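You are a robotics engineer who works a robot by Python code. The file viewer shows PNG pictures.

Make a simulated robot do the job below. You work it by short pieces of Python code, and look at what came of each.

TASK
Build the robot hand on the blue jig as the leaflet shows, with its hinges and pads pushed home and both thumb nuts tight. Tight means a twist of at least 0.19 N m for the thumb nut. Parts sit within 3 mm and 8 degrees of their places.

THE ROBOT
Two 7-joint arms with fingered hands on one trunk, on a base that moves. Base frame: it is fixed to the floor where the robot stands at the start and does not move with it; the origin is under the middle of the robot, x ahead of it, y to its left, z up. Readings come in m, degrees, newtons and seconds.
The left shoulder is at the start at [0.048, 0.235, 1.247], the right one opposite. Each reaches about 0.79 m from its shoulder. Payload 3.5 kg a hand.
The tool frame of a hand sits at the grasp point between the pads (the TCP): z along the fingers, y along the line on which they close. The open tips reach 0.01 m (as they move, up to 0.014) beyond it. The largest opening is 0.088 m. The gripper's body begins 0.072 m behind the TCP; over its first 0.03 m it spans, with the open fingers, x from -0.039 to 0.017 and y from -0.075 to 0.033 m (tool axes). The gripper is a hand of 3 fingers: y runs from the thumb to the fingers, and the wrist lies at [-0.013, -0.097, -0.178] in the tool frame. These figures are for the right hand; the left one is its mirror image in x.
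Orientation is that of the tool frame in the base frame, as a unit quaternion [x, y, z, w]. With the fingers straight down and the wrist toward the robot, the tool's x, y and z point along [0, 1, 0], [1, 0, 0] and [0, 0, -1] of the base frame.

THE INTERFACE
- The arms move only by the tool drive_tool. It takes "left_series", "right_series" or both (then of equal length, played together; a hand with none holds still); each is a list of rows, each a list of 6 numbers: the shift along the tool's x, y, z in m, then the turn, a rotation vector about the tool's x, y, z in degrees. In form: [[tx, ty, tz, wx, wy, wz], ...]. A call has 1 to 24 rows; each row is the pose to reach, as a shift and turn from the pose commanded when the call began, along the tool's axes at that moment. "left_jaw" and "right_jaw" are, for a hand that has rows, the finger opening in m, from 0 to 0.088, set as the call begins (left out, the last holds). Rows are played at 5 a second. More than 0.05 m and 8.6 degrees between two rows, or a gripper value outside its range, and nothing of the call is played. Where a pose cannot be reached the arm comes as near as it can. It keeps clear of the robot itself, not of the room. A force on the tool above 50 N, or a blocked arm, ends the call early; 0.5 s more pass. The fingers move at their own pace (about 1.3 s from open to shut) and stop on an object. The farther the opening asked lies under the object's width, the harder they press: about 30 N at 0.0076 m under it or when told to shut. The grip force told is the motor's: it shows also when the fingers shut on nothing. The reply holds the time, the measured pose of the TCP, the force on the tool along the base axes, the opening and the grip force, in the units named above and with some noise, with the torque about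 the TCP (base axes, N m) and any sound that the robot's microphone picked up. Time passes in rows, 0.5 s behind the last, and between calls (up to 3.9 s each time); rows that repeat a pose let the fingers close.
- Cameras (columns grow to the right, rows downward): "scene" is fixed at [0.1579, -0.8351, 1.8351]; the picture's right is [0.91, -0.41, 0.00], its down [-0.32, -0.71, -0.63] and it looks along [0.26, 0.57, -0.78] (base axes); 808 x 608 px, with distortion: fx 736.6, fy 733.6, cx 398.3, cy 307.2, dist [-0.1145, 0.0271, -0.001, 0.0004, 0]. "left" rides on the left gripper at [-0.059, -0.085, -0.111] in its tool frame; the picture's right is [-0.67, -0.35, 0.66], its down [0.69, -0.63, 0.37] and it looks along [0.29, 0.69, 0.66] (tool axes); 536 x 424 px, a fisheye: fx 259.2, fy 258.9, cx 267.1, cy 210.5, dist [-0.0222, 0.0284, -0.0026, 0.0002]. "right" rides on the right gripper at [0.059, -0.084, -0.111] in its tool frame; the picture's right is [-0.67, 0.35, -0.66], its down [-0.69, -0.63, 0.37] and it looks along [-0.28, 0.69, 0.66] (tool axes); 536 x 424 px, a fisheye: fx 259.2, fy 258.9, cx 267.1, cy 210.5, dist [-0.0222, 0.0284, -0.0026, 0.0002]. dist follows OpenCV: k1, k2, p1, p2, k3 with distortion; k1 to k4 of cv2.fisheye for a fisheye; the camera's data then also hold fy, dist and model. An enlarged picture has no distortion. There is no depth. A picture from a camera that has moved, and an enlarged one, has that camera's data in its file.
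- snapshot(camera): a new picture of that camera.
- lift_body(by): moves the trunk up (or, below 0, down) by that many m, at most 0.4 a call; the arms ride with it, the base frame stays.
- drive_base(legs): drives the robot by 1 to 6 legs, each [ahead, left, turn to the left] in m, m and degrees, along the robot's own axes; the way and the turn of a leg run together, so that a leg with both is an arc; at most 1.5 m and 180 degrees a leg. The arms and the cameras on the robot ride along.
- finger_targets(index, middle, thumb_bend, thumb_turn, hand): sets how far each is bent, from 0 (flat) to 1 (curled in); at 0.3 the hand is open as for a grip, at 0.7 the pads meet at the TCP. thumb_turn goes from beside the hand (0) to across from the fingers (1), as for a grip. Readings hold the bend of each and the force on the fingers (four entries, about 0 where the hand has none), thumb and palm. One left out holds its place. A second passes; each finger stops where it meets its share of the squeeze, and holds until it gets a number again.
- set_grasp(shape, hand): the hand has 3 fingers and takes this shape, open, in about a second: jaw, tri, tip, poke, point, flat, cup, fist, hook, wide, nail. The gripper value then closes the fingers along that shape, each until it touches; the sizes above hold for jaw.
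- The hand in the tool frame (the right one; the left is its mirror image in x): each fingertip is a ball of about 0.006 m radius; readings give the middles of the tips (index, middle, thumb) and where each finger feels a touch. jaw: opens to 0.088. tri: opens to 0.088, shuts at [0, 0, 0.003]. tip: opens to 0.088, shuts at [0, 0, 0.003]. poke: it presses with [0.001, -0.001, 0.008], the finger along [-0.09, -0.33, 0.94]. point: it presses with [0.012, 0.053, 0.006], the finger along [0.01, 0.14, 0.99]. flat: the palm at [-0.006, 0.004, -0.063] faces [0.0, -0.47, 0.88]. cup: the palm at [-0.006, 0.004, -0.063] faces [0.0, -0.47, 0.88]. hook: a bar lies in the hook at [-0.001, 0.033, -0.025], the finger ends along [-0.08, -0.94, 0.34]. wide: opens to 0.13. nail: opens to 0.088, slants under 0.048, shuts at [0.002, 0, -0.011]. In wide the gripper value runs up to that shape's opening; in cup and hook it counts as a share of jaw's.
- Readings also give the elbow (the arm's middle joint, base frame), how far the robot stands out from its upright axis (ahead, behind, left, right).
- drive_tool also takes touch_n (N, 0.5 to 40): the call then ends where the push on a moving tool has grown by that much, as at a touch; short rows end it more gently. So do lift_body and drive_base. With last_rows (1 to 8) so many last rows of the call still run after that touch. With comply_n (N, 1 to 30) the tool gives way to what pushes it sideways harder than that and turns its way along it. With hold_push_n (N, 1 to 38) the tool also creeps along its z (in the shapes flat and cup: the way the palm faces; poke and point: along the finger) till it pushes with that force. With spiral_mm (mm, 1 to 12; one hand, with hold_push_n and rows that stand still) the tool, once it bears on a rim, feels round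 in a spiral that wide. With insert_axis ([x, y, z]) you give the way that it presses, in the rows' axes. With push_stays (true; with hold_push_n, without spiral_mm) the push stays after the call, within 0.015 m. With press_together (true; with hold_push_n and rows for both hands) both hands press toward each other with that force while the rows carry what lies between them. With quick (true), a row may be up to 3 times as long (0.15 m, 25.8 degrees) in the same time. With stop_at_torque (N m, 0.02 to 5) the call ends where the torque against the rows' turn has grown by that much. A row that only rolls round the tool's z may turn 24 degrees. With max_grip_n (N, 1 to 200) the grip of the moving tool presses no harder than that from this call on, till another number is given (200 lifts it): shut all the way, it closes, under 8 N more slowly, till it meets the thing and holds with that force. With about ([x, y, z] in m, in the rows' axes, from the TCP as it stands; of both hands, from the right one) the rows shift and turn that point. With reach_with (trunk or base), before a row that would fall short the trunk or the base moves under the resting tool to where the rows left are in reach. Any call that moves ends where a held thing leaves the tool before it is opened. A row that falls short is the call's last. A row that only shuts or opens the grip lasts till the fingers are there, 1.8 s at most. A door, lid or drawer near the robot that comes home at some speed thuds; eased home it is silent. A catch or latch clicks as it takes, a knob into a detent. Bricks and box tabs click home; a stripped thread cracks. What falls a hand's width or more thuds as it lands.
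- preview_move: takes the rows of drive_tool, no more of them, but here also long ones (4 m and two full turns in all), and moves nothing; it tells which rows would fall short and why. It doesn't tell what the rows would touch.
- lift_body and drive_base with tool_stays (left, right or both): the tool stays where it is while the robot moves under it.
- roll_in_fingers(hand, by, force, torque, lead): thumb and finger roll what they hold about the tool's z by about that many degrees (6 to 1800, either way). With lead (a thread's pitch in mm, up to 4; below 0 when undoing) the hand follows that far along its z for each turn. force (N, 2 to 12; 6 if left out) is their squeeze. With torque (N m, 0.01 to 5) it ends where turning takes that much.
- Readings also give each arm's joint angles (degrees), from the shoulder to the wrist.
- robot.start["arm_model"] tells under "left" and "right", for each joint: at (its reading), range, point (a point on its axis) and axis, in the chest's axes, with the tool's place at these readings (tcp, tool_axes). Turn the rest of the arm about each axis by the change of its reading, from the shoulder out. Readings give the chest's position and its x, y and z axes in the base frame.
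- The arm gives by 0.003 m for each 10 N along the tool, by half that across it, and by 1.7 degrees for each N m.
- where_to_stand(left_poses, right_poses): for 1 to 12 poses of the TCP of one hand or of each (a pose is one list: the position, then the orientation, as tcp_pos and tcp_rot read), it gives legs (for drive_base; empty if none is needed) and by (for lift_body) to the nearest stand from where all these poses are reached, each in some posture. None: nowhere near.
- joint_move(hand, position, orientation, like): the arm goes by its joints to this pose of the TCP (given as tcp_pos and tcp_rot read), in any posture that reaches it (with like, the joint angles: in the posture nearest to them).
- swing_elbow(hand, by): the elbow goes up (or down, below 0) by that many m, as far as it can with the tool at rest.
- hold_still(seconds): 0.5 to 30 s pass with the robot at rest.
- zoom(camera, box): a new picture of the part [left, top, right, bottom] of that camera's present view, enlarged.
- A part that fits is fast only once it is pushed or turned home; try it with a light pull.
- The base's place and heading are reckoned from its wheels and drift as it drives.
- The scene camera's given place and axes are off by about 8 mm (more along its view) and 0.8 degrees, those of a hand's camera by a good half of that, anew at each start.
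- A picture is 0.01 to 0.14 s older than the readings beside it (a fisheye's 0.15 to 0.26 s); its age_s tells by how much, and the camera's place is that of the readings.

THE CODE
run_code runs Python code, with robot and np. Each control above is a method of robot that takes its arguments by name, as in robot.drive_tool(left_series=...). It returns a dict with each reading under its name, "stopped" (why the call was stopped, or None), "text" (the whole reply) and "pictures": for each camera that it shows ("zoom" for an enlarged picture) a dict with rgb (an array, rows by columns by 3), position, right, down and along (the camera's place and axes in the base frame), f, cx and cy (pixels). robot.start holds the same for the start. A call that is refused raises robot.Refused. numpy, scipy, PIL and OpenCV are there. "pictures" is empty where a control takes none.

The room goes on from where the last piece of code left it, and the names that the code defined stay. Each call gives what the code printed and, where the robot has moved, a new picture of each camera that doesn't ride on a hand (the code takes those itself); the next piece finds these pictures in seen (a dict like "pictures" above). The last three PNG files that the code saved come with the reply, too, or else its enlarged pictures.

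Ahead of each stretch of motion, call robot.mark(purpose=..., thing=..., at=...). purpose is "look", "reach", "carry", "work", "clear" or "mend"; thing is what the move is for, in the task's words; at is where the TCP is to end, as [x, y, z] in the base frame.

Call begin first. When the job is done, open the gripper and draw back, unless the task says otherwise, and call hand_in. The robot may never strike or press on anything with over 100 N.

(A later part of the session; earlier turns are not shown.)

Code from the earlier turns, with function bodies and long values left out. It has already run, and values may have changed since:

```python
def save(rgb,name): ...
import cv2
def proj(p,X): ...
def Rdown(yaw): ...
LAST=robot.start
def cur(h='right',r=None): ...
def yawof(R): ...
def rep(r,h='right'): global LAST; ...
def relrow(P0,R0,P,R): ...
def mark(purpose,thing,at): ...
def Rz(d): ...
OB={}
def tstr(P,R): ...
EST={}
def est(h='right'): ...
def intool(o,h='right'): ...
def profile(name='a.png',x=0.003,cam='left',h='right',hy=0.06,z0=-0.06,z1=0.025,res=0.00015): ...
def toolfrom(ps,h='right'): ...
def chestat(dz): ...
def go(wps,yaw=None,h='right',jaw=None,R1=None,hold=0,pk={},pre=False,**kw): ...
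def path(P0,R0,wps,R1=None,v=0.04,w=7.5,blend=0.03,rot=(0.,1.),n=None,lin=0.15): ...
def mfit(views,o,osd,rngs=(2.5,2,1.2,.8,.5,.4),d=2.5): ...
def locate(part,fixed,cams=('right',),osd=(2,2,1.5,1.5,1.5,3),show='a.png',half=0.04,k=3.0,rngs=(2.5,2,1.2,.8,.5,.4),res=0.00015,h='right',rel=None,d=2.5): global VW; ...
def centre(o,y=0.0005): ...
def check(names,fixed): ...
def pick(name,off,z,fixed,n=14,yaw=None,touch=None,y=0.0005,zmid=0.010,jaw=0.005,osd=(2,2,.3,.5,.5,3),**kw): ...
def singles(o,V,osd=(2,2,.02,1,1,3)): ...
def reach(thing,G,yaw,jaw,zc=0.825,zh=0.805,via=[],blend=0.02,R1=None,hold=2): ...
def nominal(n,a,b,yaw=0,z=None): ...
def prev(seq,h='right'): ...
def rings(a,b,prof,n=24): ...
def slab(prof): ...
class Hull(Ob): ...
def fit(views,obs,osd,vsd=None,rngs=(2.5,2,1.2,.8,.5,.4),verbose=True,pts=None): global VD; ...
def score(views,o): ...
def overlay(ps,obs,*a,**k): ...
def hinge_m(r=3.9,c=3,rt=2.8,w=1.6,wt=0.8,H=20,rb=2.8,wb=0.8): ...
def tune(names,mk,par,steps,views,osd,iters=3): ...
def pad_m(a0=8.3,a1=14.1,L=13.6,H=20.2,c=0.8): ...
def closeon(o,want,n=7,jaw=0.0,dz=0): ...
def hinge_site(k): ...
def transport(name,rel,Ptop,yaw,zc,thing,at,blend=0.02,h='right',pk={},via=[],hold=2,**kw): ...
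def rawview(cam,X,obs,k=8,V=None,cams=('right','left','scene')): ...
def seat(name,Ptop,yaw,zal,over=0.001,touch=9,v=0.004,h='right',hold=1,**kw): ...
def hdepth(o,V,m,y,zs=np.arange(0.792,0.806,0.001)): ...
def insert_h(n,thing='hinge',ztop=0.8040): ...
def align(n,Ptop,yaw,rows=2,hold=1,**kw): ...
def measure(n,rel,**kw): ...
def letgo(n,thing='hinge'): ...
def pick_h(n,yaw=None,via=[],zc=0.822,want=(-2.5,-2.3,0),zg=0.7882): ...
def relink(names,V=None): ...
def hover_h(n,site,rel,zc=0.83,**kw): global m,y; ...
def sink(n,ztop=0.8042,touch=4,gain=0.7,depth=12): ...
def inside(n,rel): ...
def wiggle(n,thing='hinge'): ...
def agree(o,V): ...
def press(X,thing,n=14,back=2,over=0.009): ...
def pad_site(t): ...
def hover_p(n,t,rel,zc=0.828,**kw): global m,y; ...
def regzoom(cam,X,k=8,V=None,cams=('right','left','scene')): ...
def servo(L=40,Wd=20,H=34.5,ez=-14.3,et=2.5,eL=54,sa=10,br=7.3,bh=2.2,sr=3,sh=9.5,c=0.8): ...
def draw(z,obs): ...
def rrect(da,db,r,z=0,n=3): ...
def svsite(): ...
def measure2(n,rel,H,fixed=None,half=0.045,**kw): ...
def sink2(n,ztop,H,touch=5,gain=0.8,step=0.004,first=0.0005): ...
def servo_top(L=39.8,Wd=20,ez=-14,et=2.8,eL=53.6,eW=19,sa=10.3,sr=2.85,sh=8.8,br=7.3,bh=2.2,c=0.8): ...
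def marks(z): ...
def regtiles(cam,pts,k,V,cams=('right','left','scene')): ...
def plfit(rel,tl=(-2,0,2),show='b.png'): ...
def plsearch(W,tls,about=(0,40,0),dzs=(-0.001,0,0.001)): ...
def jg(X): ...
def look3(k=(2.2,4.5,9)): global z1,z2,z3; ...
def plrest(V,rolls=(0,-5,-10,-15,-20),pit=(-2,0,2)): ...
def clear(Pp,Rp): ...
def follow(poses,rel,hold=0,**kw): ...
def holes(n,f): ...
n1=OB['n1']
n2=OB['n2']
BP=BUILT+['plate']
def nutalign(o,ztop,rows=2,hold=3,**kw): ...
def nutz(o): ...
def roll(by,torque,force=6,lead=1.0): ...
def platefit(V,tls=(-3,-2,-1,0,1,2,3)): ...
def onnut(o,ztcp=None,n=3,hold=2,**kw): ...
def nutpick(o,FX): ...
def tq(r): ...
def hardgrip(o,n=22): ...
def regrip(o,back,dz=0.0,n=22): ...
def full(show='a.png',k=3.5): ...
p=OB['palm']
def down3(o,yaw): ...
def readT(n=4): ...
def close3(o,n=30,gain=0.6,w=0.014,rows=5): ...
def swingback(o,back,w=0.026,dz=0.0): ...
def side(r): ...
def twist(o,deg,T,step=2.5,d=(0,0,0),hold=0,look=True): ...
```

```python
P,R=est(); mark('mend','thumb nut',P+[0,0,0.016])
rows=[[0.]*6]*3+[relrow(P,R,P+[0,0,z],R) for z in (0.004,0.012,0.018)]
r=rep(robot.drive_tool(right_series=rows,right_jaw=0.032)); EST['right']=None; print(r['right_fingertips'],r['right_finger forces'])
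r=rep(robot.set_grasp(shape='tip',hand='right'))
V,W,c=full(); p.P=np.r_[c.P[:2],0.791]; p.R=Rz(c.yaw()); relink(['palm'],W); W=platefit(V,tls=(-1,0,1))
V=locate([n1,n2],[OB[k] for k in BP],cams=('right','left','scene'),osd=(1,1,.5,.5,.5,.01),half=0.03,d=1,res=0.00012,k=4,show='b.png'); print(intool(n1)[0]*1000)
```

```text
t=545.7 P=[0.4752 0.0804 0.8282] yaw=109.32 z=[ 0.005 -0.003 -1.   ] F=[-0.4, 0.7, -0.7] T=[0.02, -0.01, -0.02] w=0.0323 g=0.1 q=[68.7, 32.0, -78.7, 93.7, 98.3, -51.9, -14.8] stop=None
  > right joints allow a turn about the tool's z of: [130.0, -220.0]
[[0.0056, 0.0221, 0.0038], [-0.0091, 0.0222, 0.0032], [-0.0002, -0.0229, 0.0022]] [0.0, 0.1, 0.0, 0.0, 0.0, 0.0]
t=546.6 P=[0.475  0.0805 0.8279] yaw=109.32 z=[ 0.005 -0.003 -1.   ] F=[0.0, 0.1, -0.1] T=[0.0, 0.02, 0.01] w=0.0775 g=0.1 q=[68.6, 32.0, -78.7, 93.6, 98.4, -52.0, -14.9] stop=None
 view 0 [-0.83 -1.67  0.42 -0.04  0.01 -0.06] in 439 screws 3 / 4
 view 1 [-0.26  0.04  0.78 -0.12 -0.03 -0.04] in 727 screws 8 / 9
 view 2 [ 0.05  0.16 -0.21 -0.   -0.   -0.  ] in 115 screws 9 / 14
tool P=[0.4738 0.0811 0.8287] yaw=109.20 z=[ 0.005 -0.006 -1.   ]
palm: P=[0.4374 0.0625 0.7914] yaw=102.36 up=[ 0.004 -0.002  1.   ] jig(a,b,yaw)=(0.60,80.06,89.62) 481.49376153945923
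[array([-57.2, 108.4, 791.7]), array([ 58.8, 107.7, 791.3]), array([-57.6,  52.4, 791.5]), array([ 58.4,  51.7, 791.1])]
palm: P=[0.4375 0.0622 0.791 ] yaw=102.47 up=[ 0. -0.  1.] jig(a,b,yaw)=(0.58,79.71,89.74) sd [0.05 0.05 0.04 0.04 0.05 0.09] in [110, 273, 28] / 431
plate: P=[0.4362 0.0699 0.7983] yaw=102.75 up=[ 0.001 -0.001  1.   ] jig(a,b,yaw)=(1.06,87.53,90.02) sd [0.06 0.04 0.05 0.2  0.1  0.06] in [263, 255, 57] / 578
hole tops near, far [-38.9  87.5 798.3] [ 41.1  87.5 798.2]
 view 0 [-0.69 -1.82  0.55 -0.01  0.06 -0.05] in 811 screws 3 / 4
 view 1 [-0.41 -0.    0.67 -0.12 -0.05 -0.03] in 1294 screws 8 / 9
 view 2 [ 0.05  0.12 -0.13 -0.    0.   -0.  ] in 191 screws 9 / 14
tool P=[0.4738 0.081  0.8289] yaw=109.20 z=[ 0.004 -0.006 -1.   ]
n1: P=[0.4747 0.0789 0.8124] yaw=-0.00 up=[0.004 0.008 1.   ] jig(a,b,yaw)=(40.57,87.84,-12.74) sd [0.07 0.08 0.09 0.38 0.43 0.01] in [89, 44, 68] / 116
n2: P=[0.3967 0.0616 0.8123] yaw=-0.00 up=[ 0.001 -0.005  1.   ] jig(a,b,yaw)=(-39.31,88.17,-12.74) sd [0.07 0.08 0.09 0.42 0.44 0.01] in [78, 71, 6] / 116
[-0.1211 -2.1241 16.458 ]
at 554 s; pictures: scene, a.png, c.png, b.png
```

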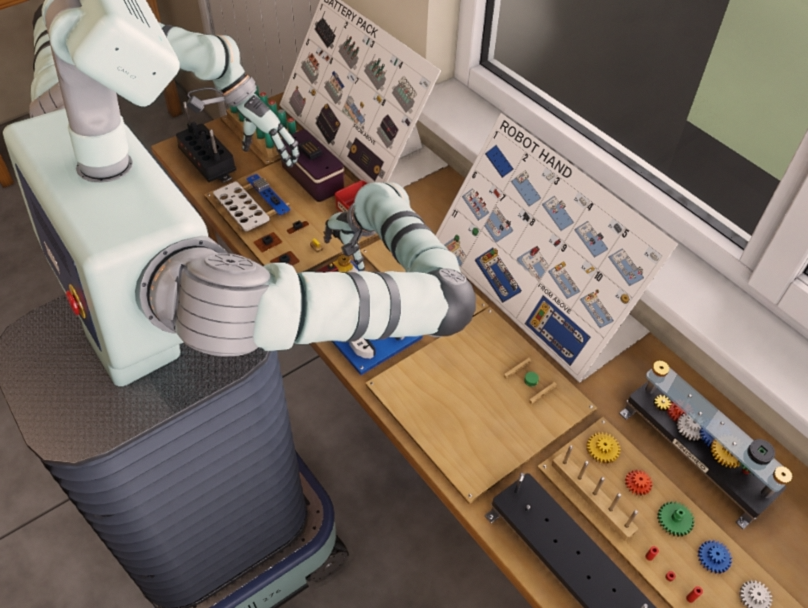

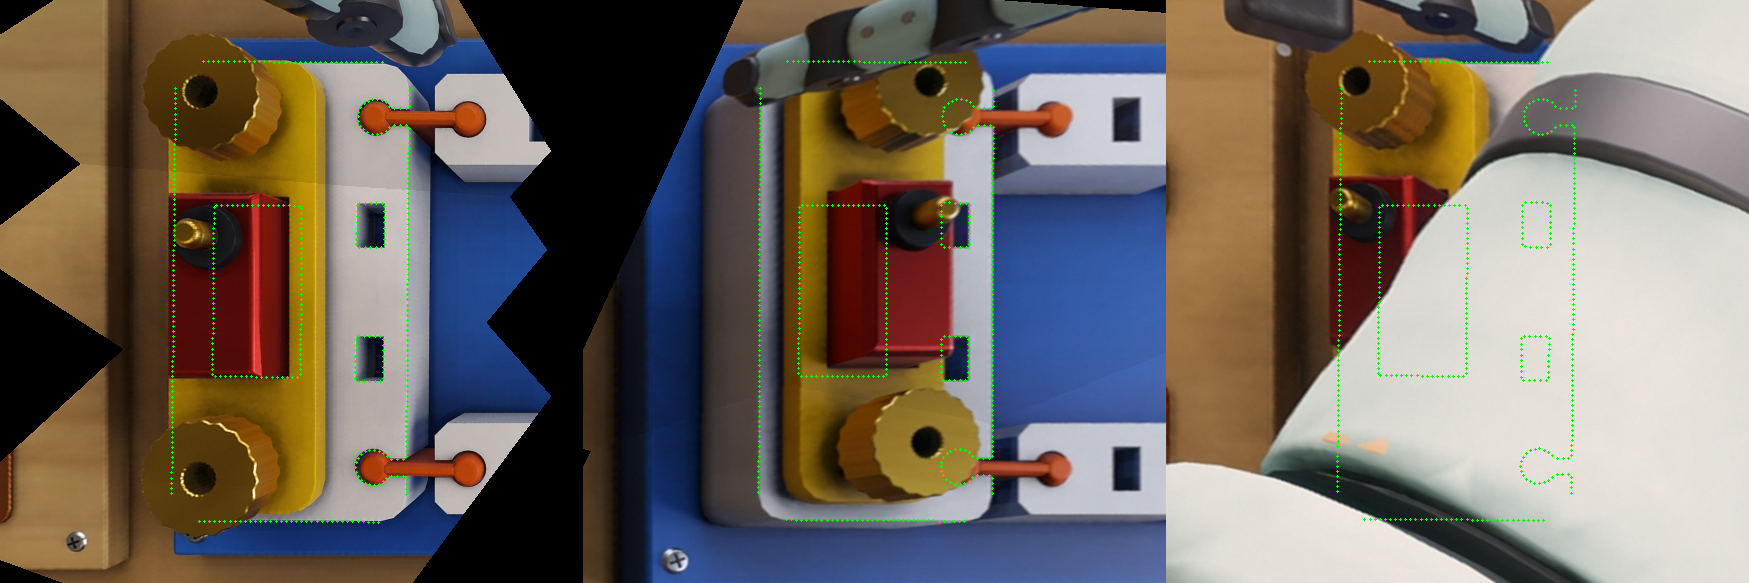

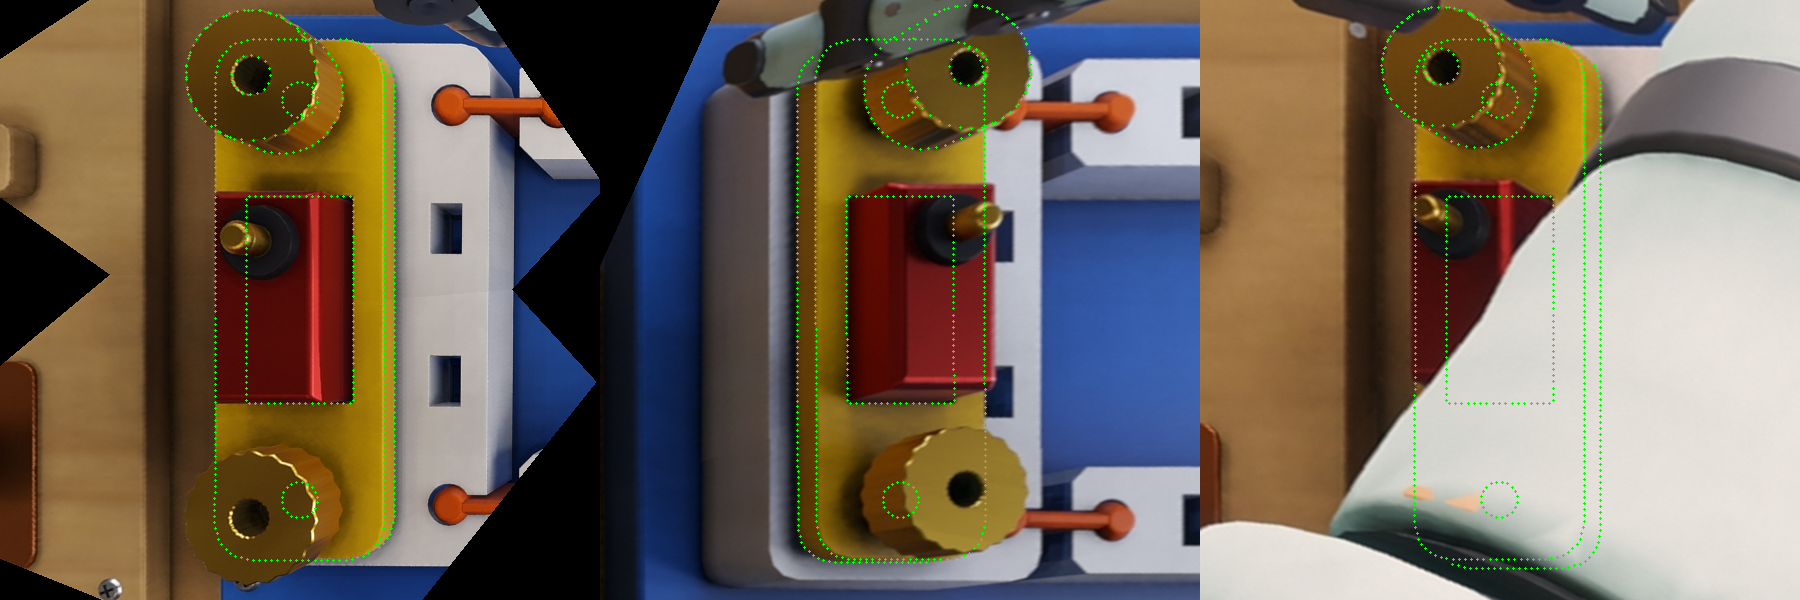

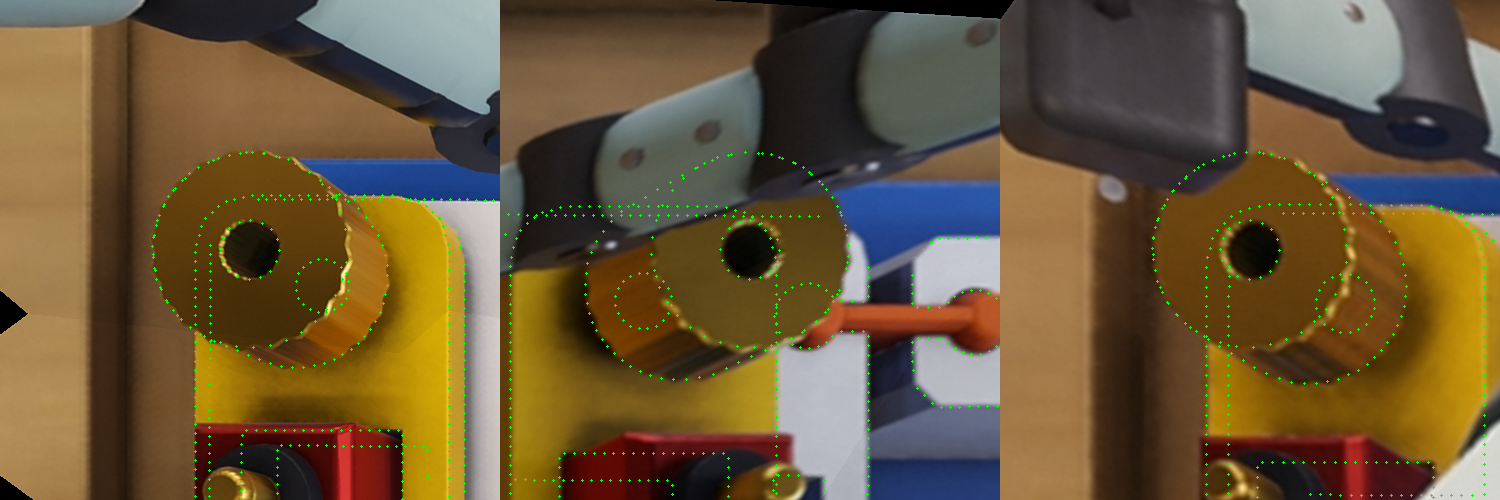

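```python
NC=np.array([0.0005,-0.0005,0])
def down2(o,yaw,jaw=0.032,n=4,dz=0.0017):
    R=Rdown(yaw); G=o.P-R@NC; G[2]=o.P[2]-dz
    r=go([G],yaw,jaw=jaw,pk=dict(n=n),hold=3); return seen_nut(o)
def seen_nut(o,show=None):
    V=locate(o,[OB[k] for k in BP],cams=('right','left','scene'),osd=(.7,.7,.5,.5,.5,.01),half=0.03,d=0.7,res=0.00012,k=4,show=show); print('nut in tool',intool(o)[0]*1000,LAST['right_fingertips']); return V
def centre2(o,tol=0.0007,gain=0.8):
    d=(intool(o)[0]-NC); d[2]=0
    if abs(d[0])<tol and abs(d[1])<1.5*tol: return
    row=[float(v) for v in d*gain]+[0,0,0]; r=rep(robot.drive_tool(right_series=[row]*3)); EST['right']=None; return seen_nut(o)
mark('work','thumb nut',n1.P-[0,0,0.0017]); V=down2(n1,109.2); centre2(n1);
```

```text
t=555.4 P=[0.4762 0.0785 0.809 ] yaw=108.84 z=[-0.001  0.004 -1.   ] F=[-0.4, -0.3, -0.4] T=[-0.04, -0.01, 0.0] w=0.0314 g=0.0 q=[66.2, 31.1, -78.7, 91.2, 97.8, -50.4, -17.9] stop=None
  > right joints allow a turn about the tool's z of: [130.0, -220.0]
 view 0 [-0.19 -1.    1.11 -0.02 -0.02 -0.09] in 727 screws 3 / 4
 view 1 [-0.24  0.57  0.42 -0.17 -0.03 -0.04] in 1141 screws 8 / 11
 view 2 [ 0.02  0.02 -0.02  0.01  0.01 -0.01] in 181 screws 9 / 14
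tool P=[0.4753 0.0796 0.8098] yaw=108.74 z=[-0.002  0.003 -1.   ]
n1: P=[0.4749 0.0783 0.8125] yaw=-0.00 up=[0.006 0.01  1.   ] jig(a,b,yaw)=(40.58,87.22,-12.74) sd [0.08 0.09 0.1  0.4  0.43 0.01] in [88, 42, 43] / 116
nut in tool [ 0.832  -1.0476 -2.7183] [[-0.0002, 0.023, 0.0028], [-0.008, -0.0036, -0.0392], [-0.0002, -0.0231, 0.0034]]
at 555 s; pictures: scene, 9094_zoom.png, 9095_zoom.png, 9096_zoom.png
```

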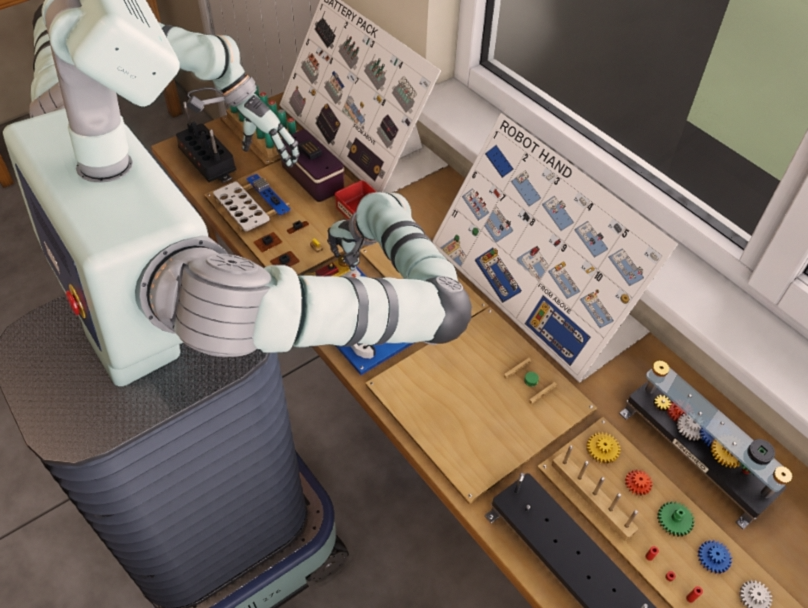

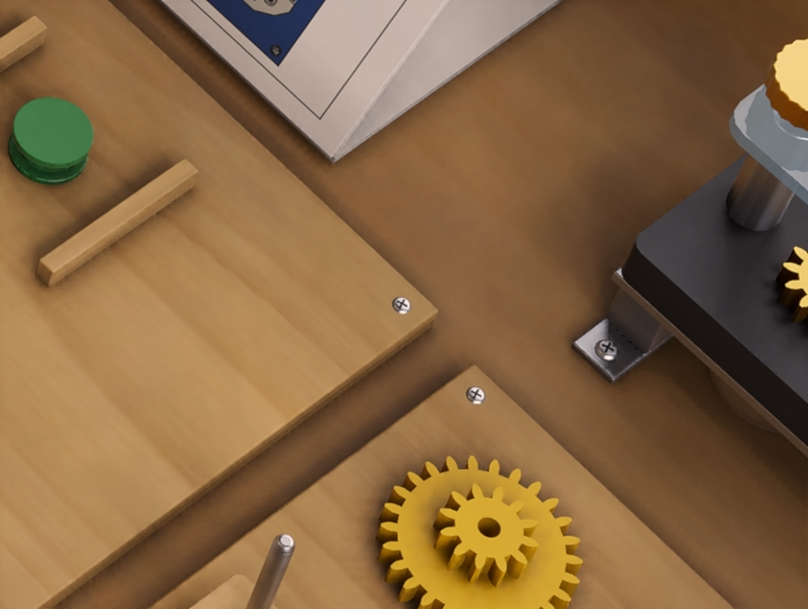

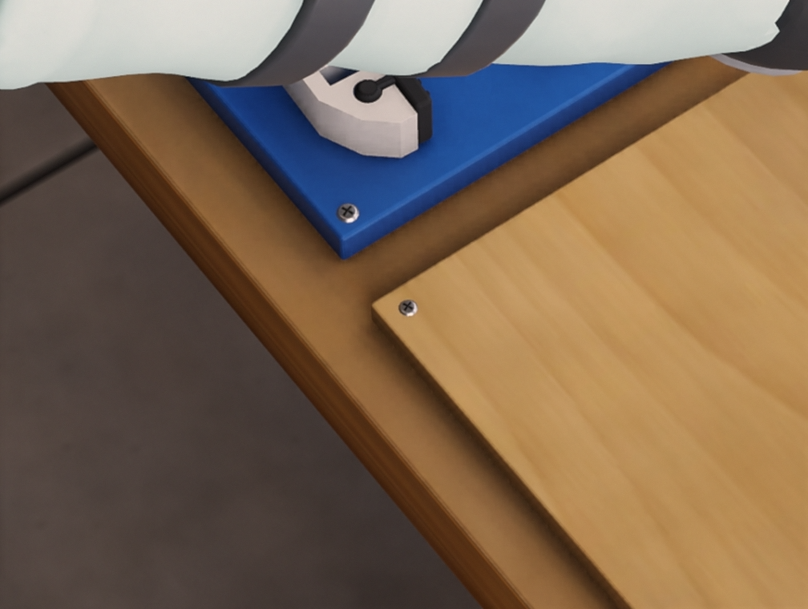

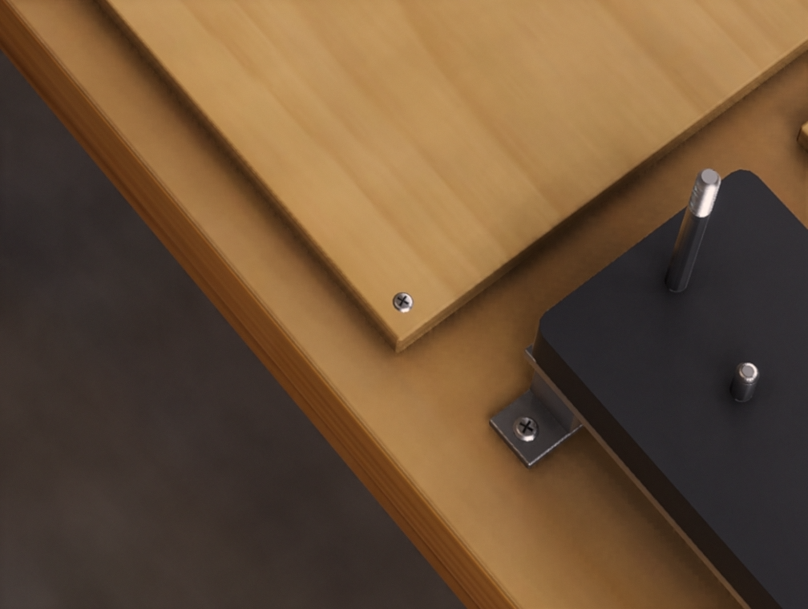

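```python
def phase(o,cam='scene',V=None):
    # angle of the knurl's 20 teeth, from the top face's outline
    z=regzoom(cam,o.P[None],{'scene':22,'left':12,'right':5}[cam],V or VW); t=np.radians(np.arange(0,360,1.5)); rr=np.arange(9.5,14,0.1)*0.001
    X=o.P+np.stack([np.outer(np.cos(t),rr),np.outer(np.sin(t),rr),np.zeros((len(t),len(rr)))],-1); uv=proj(z,X.reshape(-1,3)).astype(np.float32).reshape(len(t),len(rr),2)
    return cv2.resize(cv2.remap(z['rgb'],uv[...,0].copy(),uv[...,1].copy(),cv2.INTER_CUBIC).transpose(1,0,2),None,fx=6,fy=3)
ph0=[phase(n1,c) for c in ('left','right')]
r=roll(65,0.25,force=12); print(r['text'][-200:])
V=seen_nut(n1,'b.png'); ph1=[phase(n1,c) for c in ('left','right')]; save(np.vstack([ph0[0],ph1[0],ph0[1],ph1[1]]),'a.png')
```

```text
t=564.5 P=[0.4763 0.0786 0.809 ] yaw=108.84 z=[-0.001  0.004 -1.   ] F=[-1.0, -0.2, 0.0] T=[0.0, 0.02, -0.04] w=0.0267 g=0.0 q=[66.2, 31.1, -78.7, 91.2, 97.8, -50.4, -17.9] stop=None
  > fingers rolled: 64.0
  > strokes: 3
[[0.0067, 0.0207, 0.0049], [-0.0069, -0.0031, -0.0422], [-0.0058, -0.0187, 0.0033]] None
s out: [0.478, 0.263, 0.6, 0.375]
chest position: [0.0994, -0.0477, 1.1832]
chest axes: [[0.9709, 0.2152, -0.1055], [-0.2165, 0.9763, -0.0012], [0.1027, 0.024, 0.9944]]
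fingers rolled: 64.0
strokes: 3
 view 0 [-0.21 -1.42  1.1  -0.02 -0.04 -0.08] in 640 screws 3 / 4
 view 1 [-0.21 -0.05  0.81 -0.12 -0.03 -0.04] in 1032 screws 9 / 11
 view 2 [ 0.03  0.04  0.    0.    0.01 -0.01] in 156 screws 9 / 13
tool P=[0.4753 0.0793 0.8098] yaw=108.75 z=[-0.001  0.003 -1.   ]
n1: P=[0.4747 0.0783 0.8124] yaw=-0.00 up=[0.008 0.01  1.   ] jig(a,b,yaw)=(40.39,87.24,-12.74) sd [0.07 0.09 0.1  0.39 0.44 0.01] in [87, 34, 53] / 116
nut in tool [ 0.9429 -0.6948 -2.5385] [[0.0067, 0.0207, 0.0049], [-0.0069, -0.0031, -0.0422], [-0.0058, -0.0187, 0.0033]]
at 565 s; pictures: scene, b.png, a.png
```

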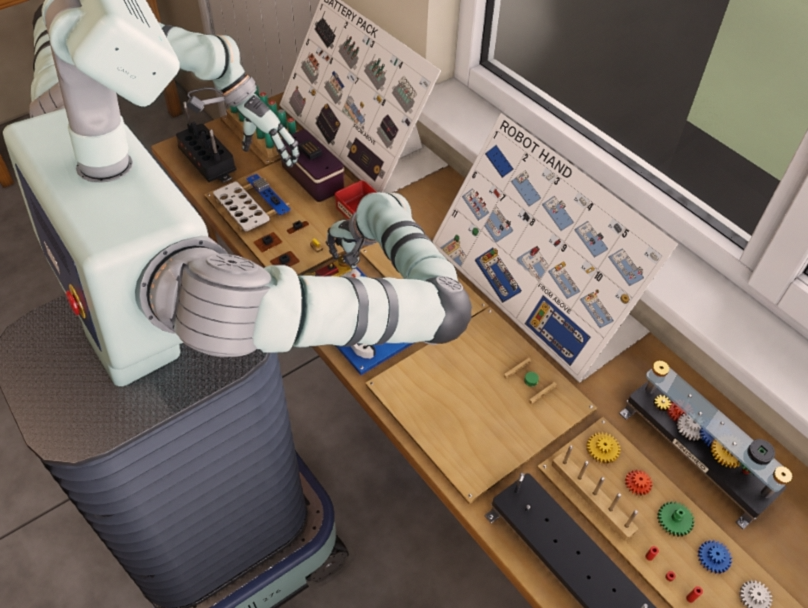

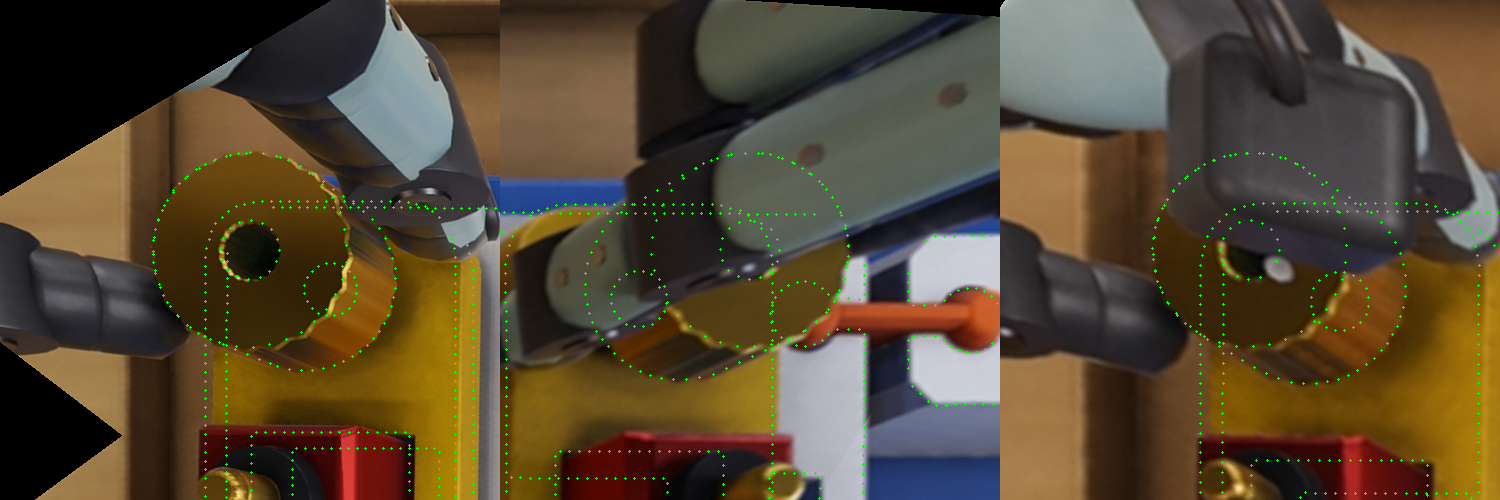

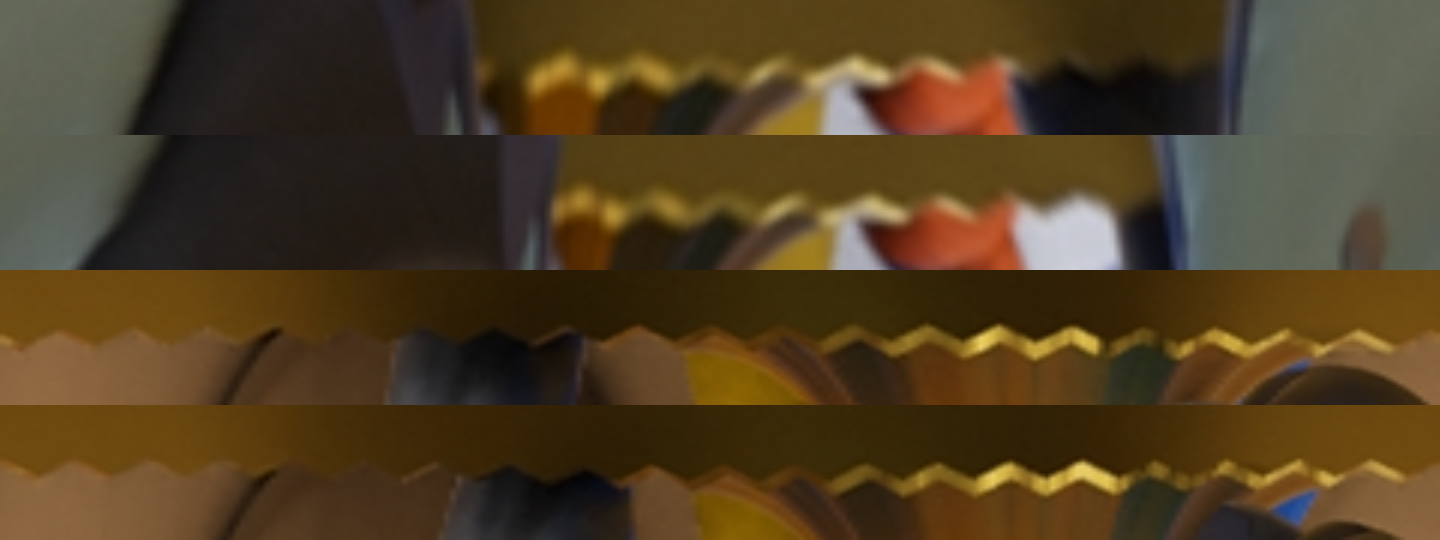

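```python
r=roll(65,0.25,force=12); print(r['text'][-200:])
V=seen_nut(n1,'b.png'); ph2=[phase(n1,c) for c in ('left','right')]; save(np.vstack([ph1[0],ph2[0],ph1[1],ph2[1]]),'a.png')
```

```text
t=619.8 P=[0.4642 0.0734 0.8114] yaw=129.35 z=[-0.001  0.008 -1.   ] F=[-0.7, 0.3, 0.5] T=[-0.03, 0.03, -0.02] w=0.0403 g=0.0 q=[67.2, 28.3, -77.5, 85.6, 115.8, -62.5, -42.0] stop=it turns too hard, or the strokes slip, at about 0.18 N m
  > fingers rolled: 57.0
  > strokes: 3
  > stopped: it turns too hard, or the strokes slip, at about 0.18 N m
[[0.0002, 0.0248, 0.0026], [-0.0074, -0.0032, -0.039], [-0.0004, -0.0254, 0.0023]] None
1.1832]
chest axes: [[0.9709, 0.2151, -0.1056], [-0.2165, 0.9763, -0.0014], [0.1028, 0.0242, 0.9944]]
fingers rolled: 57.0
strokes: 3
stopped: it turns too hard, or the strokes slip, at about 0.18 N m
 view 0 [-1.55 -0.03 -1.1  -0.04  0.07 -0.34] in 278 screws 0 / 0
 view 1 [-1.28 -1.52  1.7  -0.01 -0.02  0.01] in 853 screws 8 / 10
 view 2 [ 0.07  0.17 -0.18 -0.    0.   -0.01] in 204 screws 8 / 10
tool P=[0.461  0.0752 0.8103] yaw=128.87 z=[-0.     0.005 -1.   ]
n1: P=[0.4743 0.0783 0.8123] yaw=-0.00 up=[0.008 0.012 1.   ] jig(a,b,yaw)=(40.05,87.34,-12.74) sd [0.09 0.09 0.11 0.43 0.45 0.01] in [20, 30, 81] / 116
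nut in tool [-12.3223  -5.9047  -1.9581] [[0.0002, 0.0248, 0.0026], [-0.0074, -0.0032, -0.039], [-0.0004, -0.0254, 0.0023]]
at 620 s; pictures: scene, b.png, a.png
```

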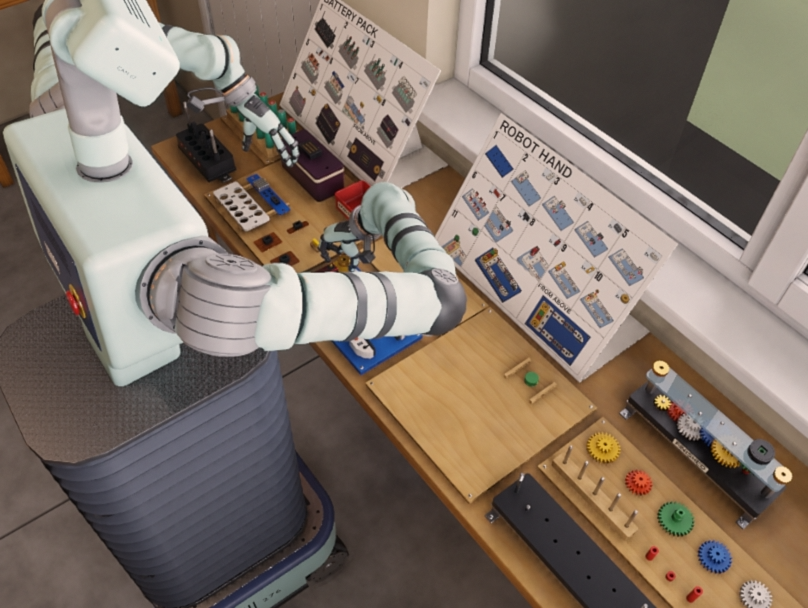

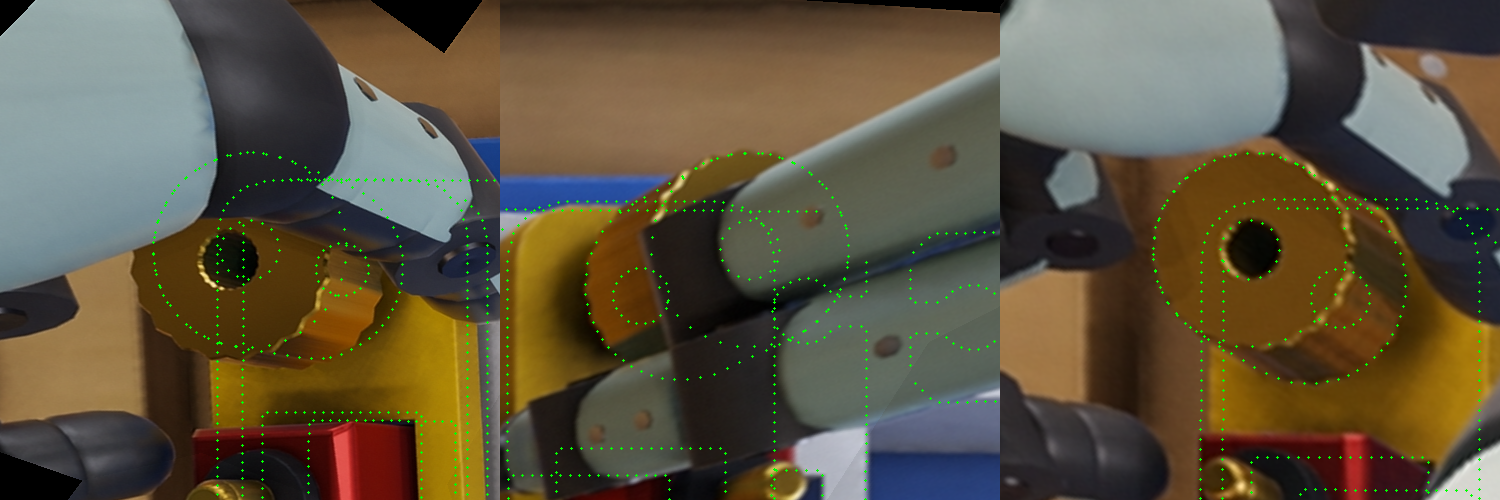

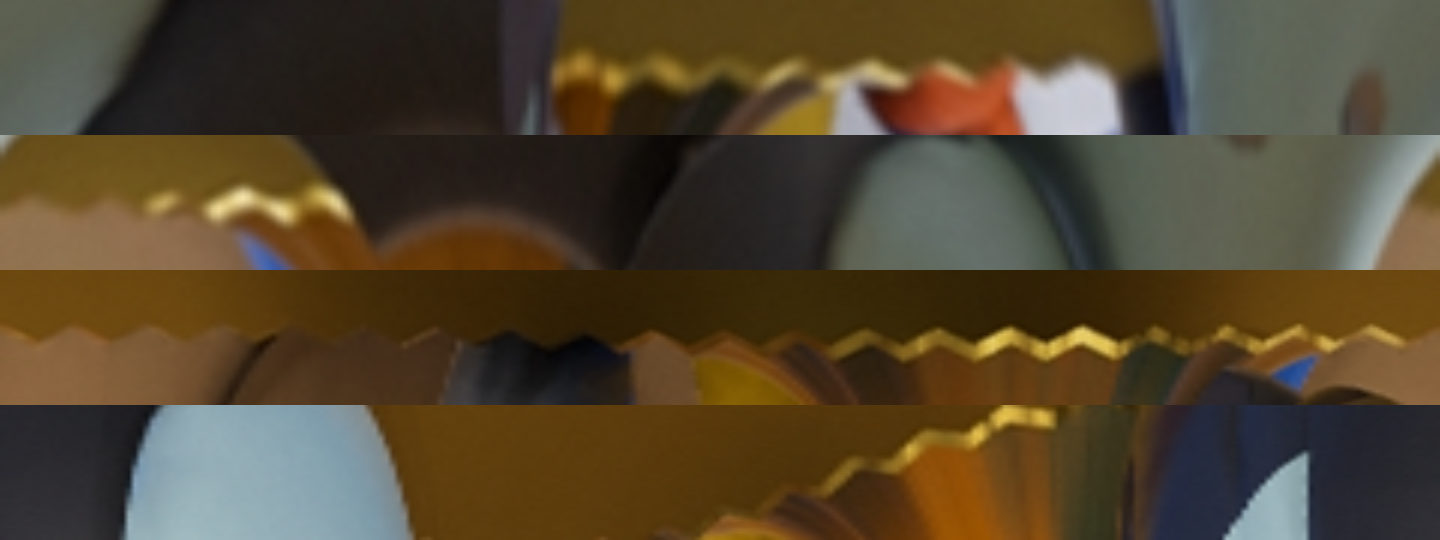

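```python
EST['right']=None; P,R=est(); mark('mend','thumb nut',n1.P-[0,0,0.0017]); Y1=yawof(R); print(Y1,intool(n1)[0]*1000)
EST['right']=(P+[-0.001,0,0],R)
V=down2(n1,Y1,jaw=0.034,n=3,dz=0.0013)
V,W,c=full(); p.P=np.r_[c.P[:2],0.791]; p.R=Rz(c.yaw()); relink(['palm'],W); V=seen_nut(n1,'b.png')
```

```text
129.35185051515637 [-10.9505  -2.5621  -0.8207]
t=621.1 P=[0.4749 0.0785 0.8105] yaw=129.24 z=[ 0.004 -0.001 -1.   ] F=[-0.2, -0.3, -0.1] T=[0.0, -0.01, -0.04] w=0.0329 g=0.1 q=[67.9, 26.8, -77.1, 82.1, 117.2, -64.1, -43.1] stop=None
  > right joints allow a turn about the tool's z of: [160.0, -200.0]
 view 0 [ 0.74 -1.52  0.32 -0.07 -0.02 -0.1 ] in 648 screws 3 / 4
 view 1 [-1.03 -1.1   1.33 -0.07 -0.   -0.01] in 972 screws 7 / 9
 view 2 [ 0.05  0.02 -0.06  0.    0.01 -0.01] in 187 screws 10 / 13
tool P=[0.4735 0.0783 0.811 ] yaw=129.15 z=[ 0.003 -0.003 -1.   ]
n1: P=[0.4742 0.0779 0.8128] yaw=-0.00 up=[0.008 0.014 1.   ] jig(a,b,yaw)=(39.85,86.92,-12.74) sd [0.07 0.12 0.13 0.4  0.43 0.01] in [87, 21, 75] / 116
nut in tool [-0.2929 -0.7757 -1.7703] [[0.0004, 0.0227, 0.0029], [-0.0074, -0.0025, -0.04], [0.0002, -0.0244, 0.003]]
 view 0 [ 0.78 -1.67  0.29 -0.04 -0.   -0.09] in 405 screws 3 / 4
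 view 1 [-1.31 -1.47  1.69 -0.01 -0.03  0.  ] in 656 screws 7 / 9
 view 2 [ 0.04  0.03 -0.08  0.    0.   -0.01] in 139 screws 10 / 13
tool P=[0.4735 0.0782 0.811 ] yaw=129.15 z=[ 0.003 -0.002 -1.   ]
palm: P=[0.4371 0.062  0.7912] yaw=102.12 up=[-0.001 -0.004  1.   ] jig(a,b,yaw)=(0.14,79.57,89.39) 475.93635603785515
[array([-57.6, 108.2, 791.2]), array([ 58.4, 107. , 791.4]), array([-58.2,  52.2, 791. ]), array([ 57.8,  51. , 791.2])]
palm: P=[0.4371 0.0619 0.791 ] yaw=102.07 up=[-0. -0.  1.] jig(a,b,yaw)=(0.15,79.52,89.34) sd [0.04 0.04 0.04 0.05 0.04 0.08] in [209, 259, 9] / 431
 view 0 [ 0.85 -1.77  0.25 -0.02  0.01 -0.09] in 717 screws 3 / 4
 view 1 [-1.37 -1.46  1.72 -0.   -0.04  0.  ] in 1024 screws 7 / 9
 view 2 [ 0.06  0.04 -0.07  0.    0.   -0.01] in 190 screws 10 / 13
tool P=[0.4735 0.0781 0.811 ] yaw=129.16 z=[ 0.002 -0.002 -1.   ]
n1: P=[0.4742 0.0778 0.8128] yaw=-0.00 up=[0.008 0.016 1.   ] jig(a,b,yaw)=(39.87,86.82,-12.74) sd [0.07 0.12 0.13 0.4  0.44 0.01] in [84, 18, 69] / 116
nut in tool [-0.3399 -0.7307 -1.7683] [[0.0004, 0.0227, 0.0029], [-0.0074, -0.0025, -0.04], [0.0002, -0.0244, 0.003]]
at 621 s; pictures: scene, a.png, b.png
```

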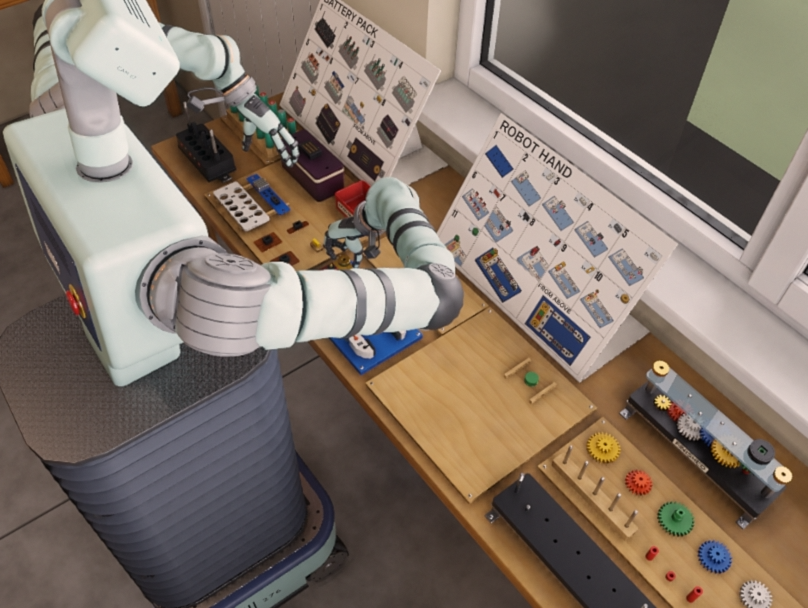

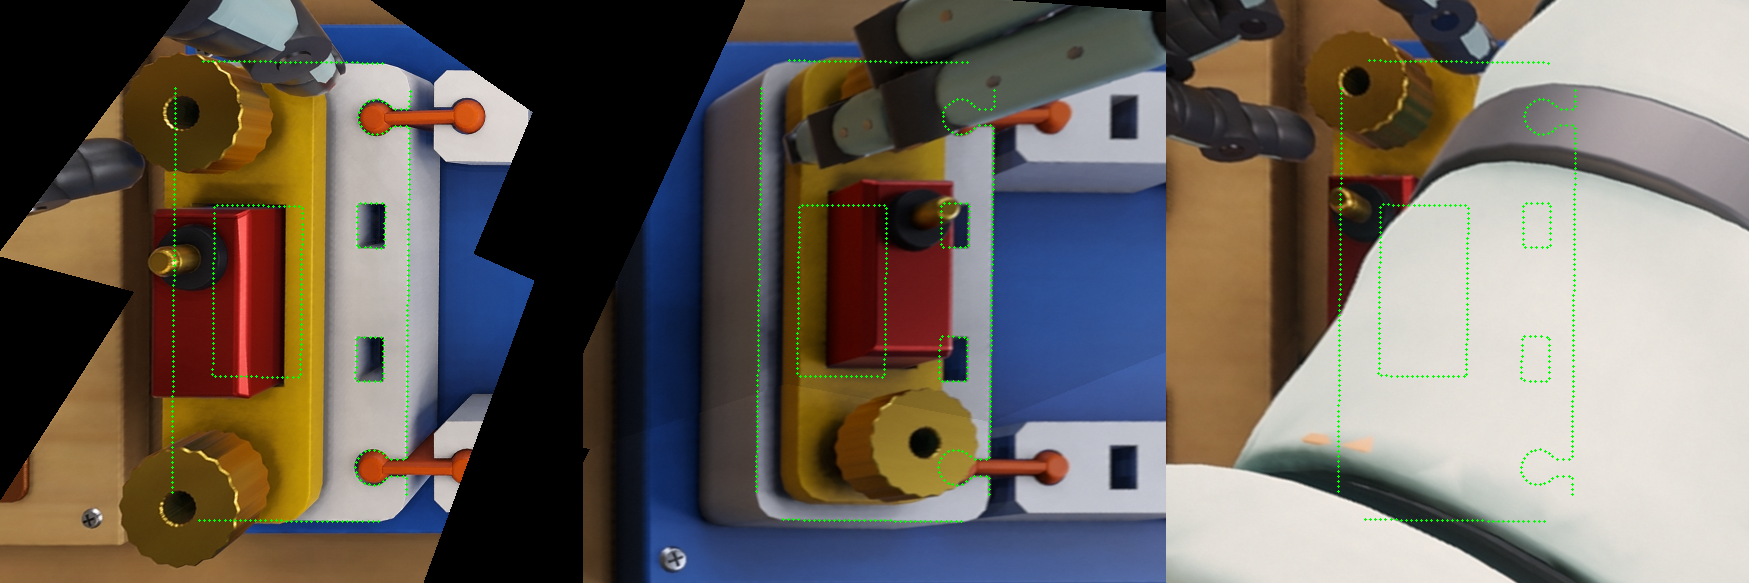

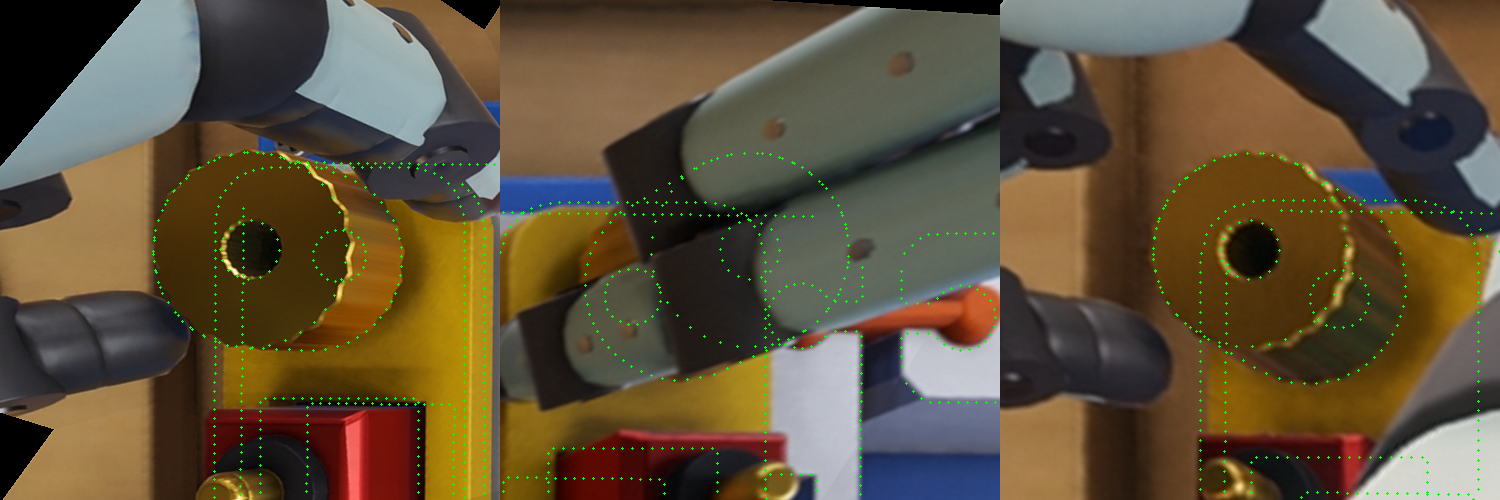

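```python
import inspect
print(LAST['text'])
V=seen_nut(n1,show='b.png')
print(NC, n1.P, jg(n1.P), n2.P, jg(n2.P))
```

```text
time: 621.1
left_tcp_pos: [0.4028, 0.2658, 0.9509]
left_tcp_rot: [0.937, 0.349, -0.003, 0.002]
left_wrist_force: [0.4, -0.2, -0.2]
left_mean force: [0.04, -0.17, 0.0]
left_wrist_torque: [0.02, 0.01, -0.01]
left_width: 0.0881
left_grip_force: 0.0
left_shape: jaw
left_bend: [0.3, 0.3, 0.3, 0.97]
left_finger forces: [0.0, 0.2, 0.1, 0.0, 0.1, 0.1]
left_fingertips: [[-0.0053, 0.0495, 0.0014], [0.0083, 0.0495, 0.0027], [-0.0002, -0.0499, 0.0009]]
left_joint angles: [31.1, 88.6, -34.7, 130.4, 106.7, -53.0, -1.8]
left_elbow: [0.1055, 0.4972, 1.1747]
right_tcp_pos: [0.477, 0.0778, 0.8105]
right_tcp_rot: [-0.335, 0.942, -0.001, 0.002]
right_wrist_force: [-0.2, -0.3, -0.1]
right_mean force: [-0.27, 0.01, 0.04]
right_wrist_torque: [0.0, -0.01, -0.04]
right_width: 0.0329
right_grip_force: 0.1
right_shape: tip
right_bend: [0.54, 0.93, 0.55, 1.0]
right_finger forces: [0.0, 0.0, 0.0, 0.1, 0.0, 0.1]
right_fingertips: [[0.0004, 0.0227, 0.0029], [-0.0074, -0.0025, -0.04], [0.0002, -0.0244, 0.003]]
right_joint angles: [67.9, 26.8, -77.1, 82.1, 117.2, -64.1, -43.1]
right_elbow: [0.4823, -0.2594, 1.0688]
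right joints allow a turn about the tool's z of: [160.0, -200.0]
trunk travel left (down, up): [-0.258, 0.196]
robot x, y, heading: [0.0967, -0.0497, 12.5]
stands out: [0.513, 0.263, 0.6, 0.352]
chest position: [0.0995, -0.0476, 1.1832]
chest axes: [[0.9708, 0.2152, -0.1055], [-0.2165, 0.9763, -0.0012], [0.1028, 0.024, 0.9944]]
 view 0 [ 0.85 -1.77  0.25 -0.02  0.01 -0.09] in 717 screws 3 / 4
 view 1 [-1.4  -1.47  1.74  0.   -0.05  0.  ] in 1024 screws 7 / 9
 view 2 [ 0.05  0.14 -0.23  0.    0.   -0.01] in 219 screws 9 / 13
tool P=[0.4735 0.0781 0.811 ] yaw=129.16 z=[ 0.002 -0.002 -1.   ]
n1: P=[0.4743 0.0777 0.8129] yaw=-0.00 up=[0.008 0.018 1.   ] jig(a,b,yaw)=(39.86,86.71,-12.74) sd [0.07 0.11 0.12 0.39 0.43 0.01] in [86, 18, 75] / 116
nut in tool [-0.2907 -0.8296 -1.8625] [[0.0004, 0.0227, 0.0029], [-0.0074, -0.0025, -0.04], [0.0002, -0.0244, 0.003]]
[ 0.0005 -0.0005  0.    ] [0.4743 0.0777 0.8129] [ 39.9  86.7 812.9] [0.3967 0.0616 0.8123] [-39.3  88.2 812.3]
at 621 s; pictures: b.png
```

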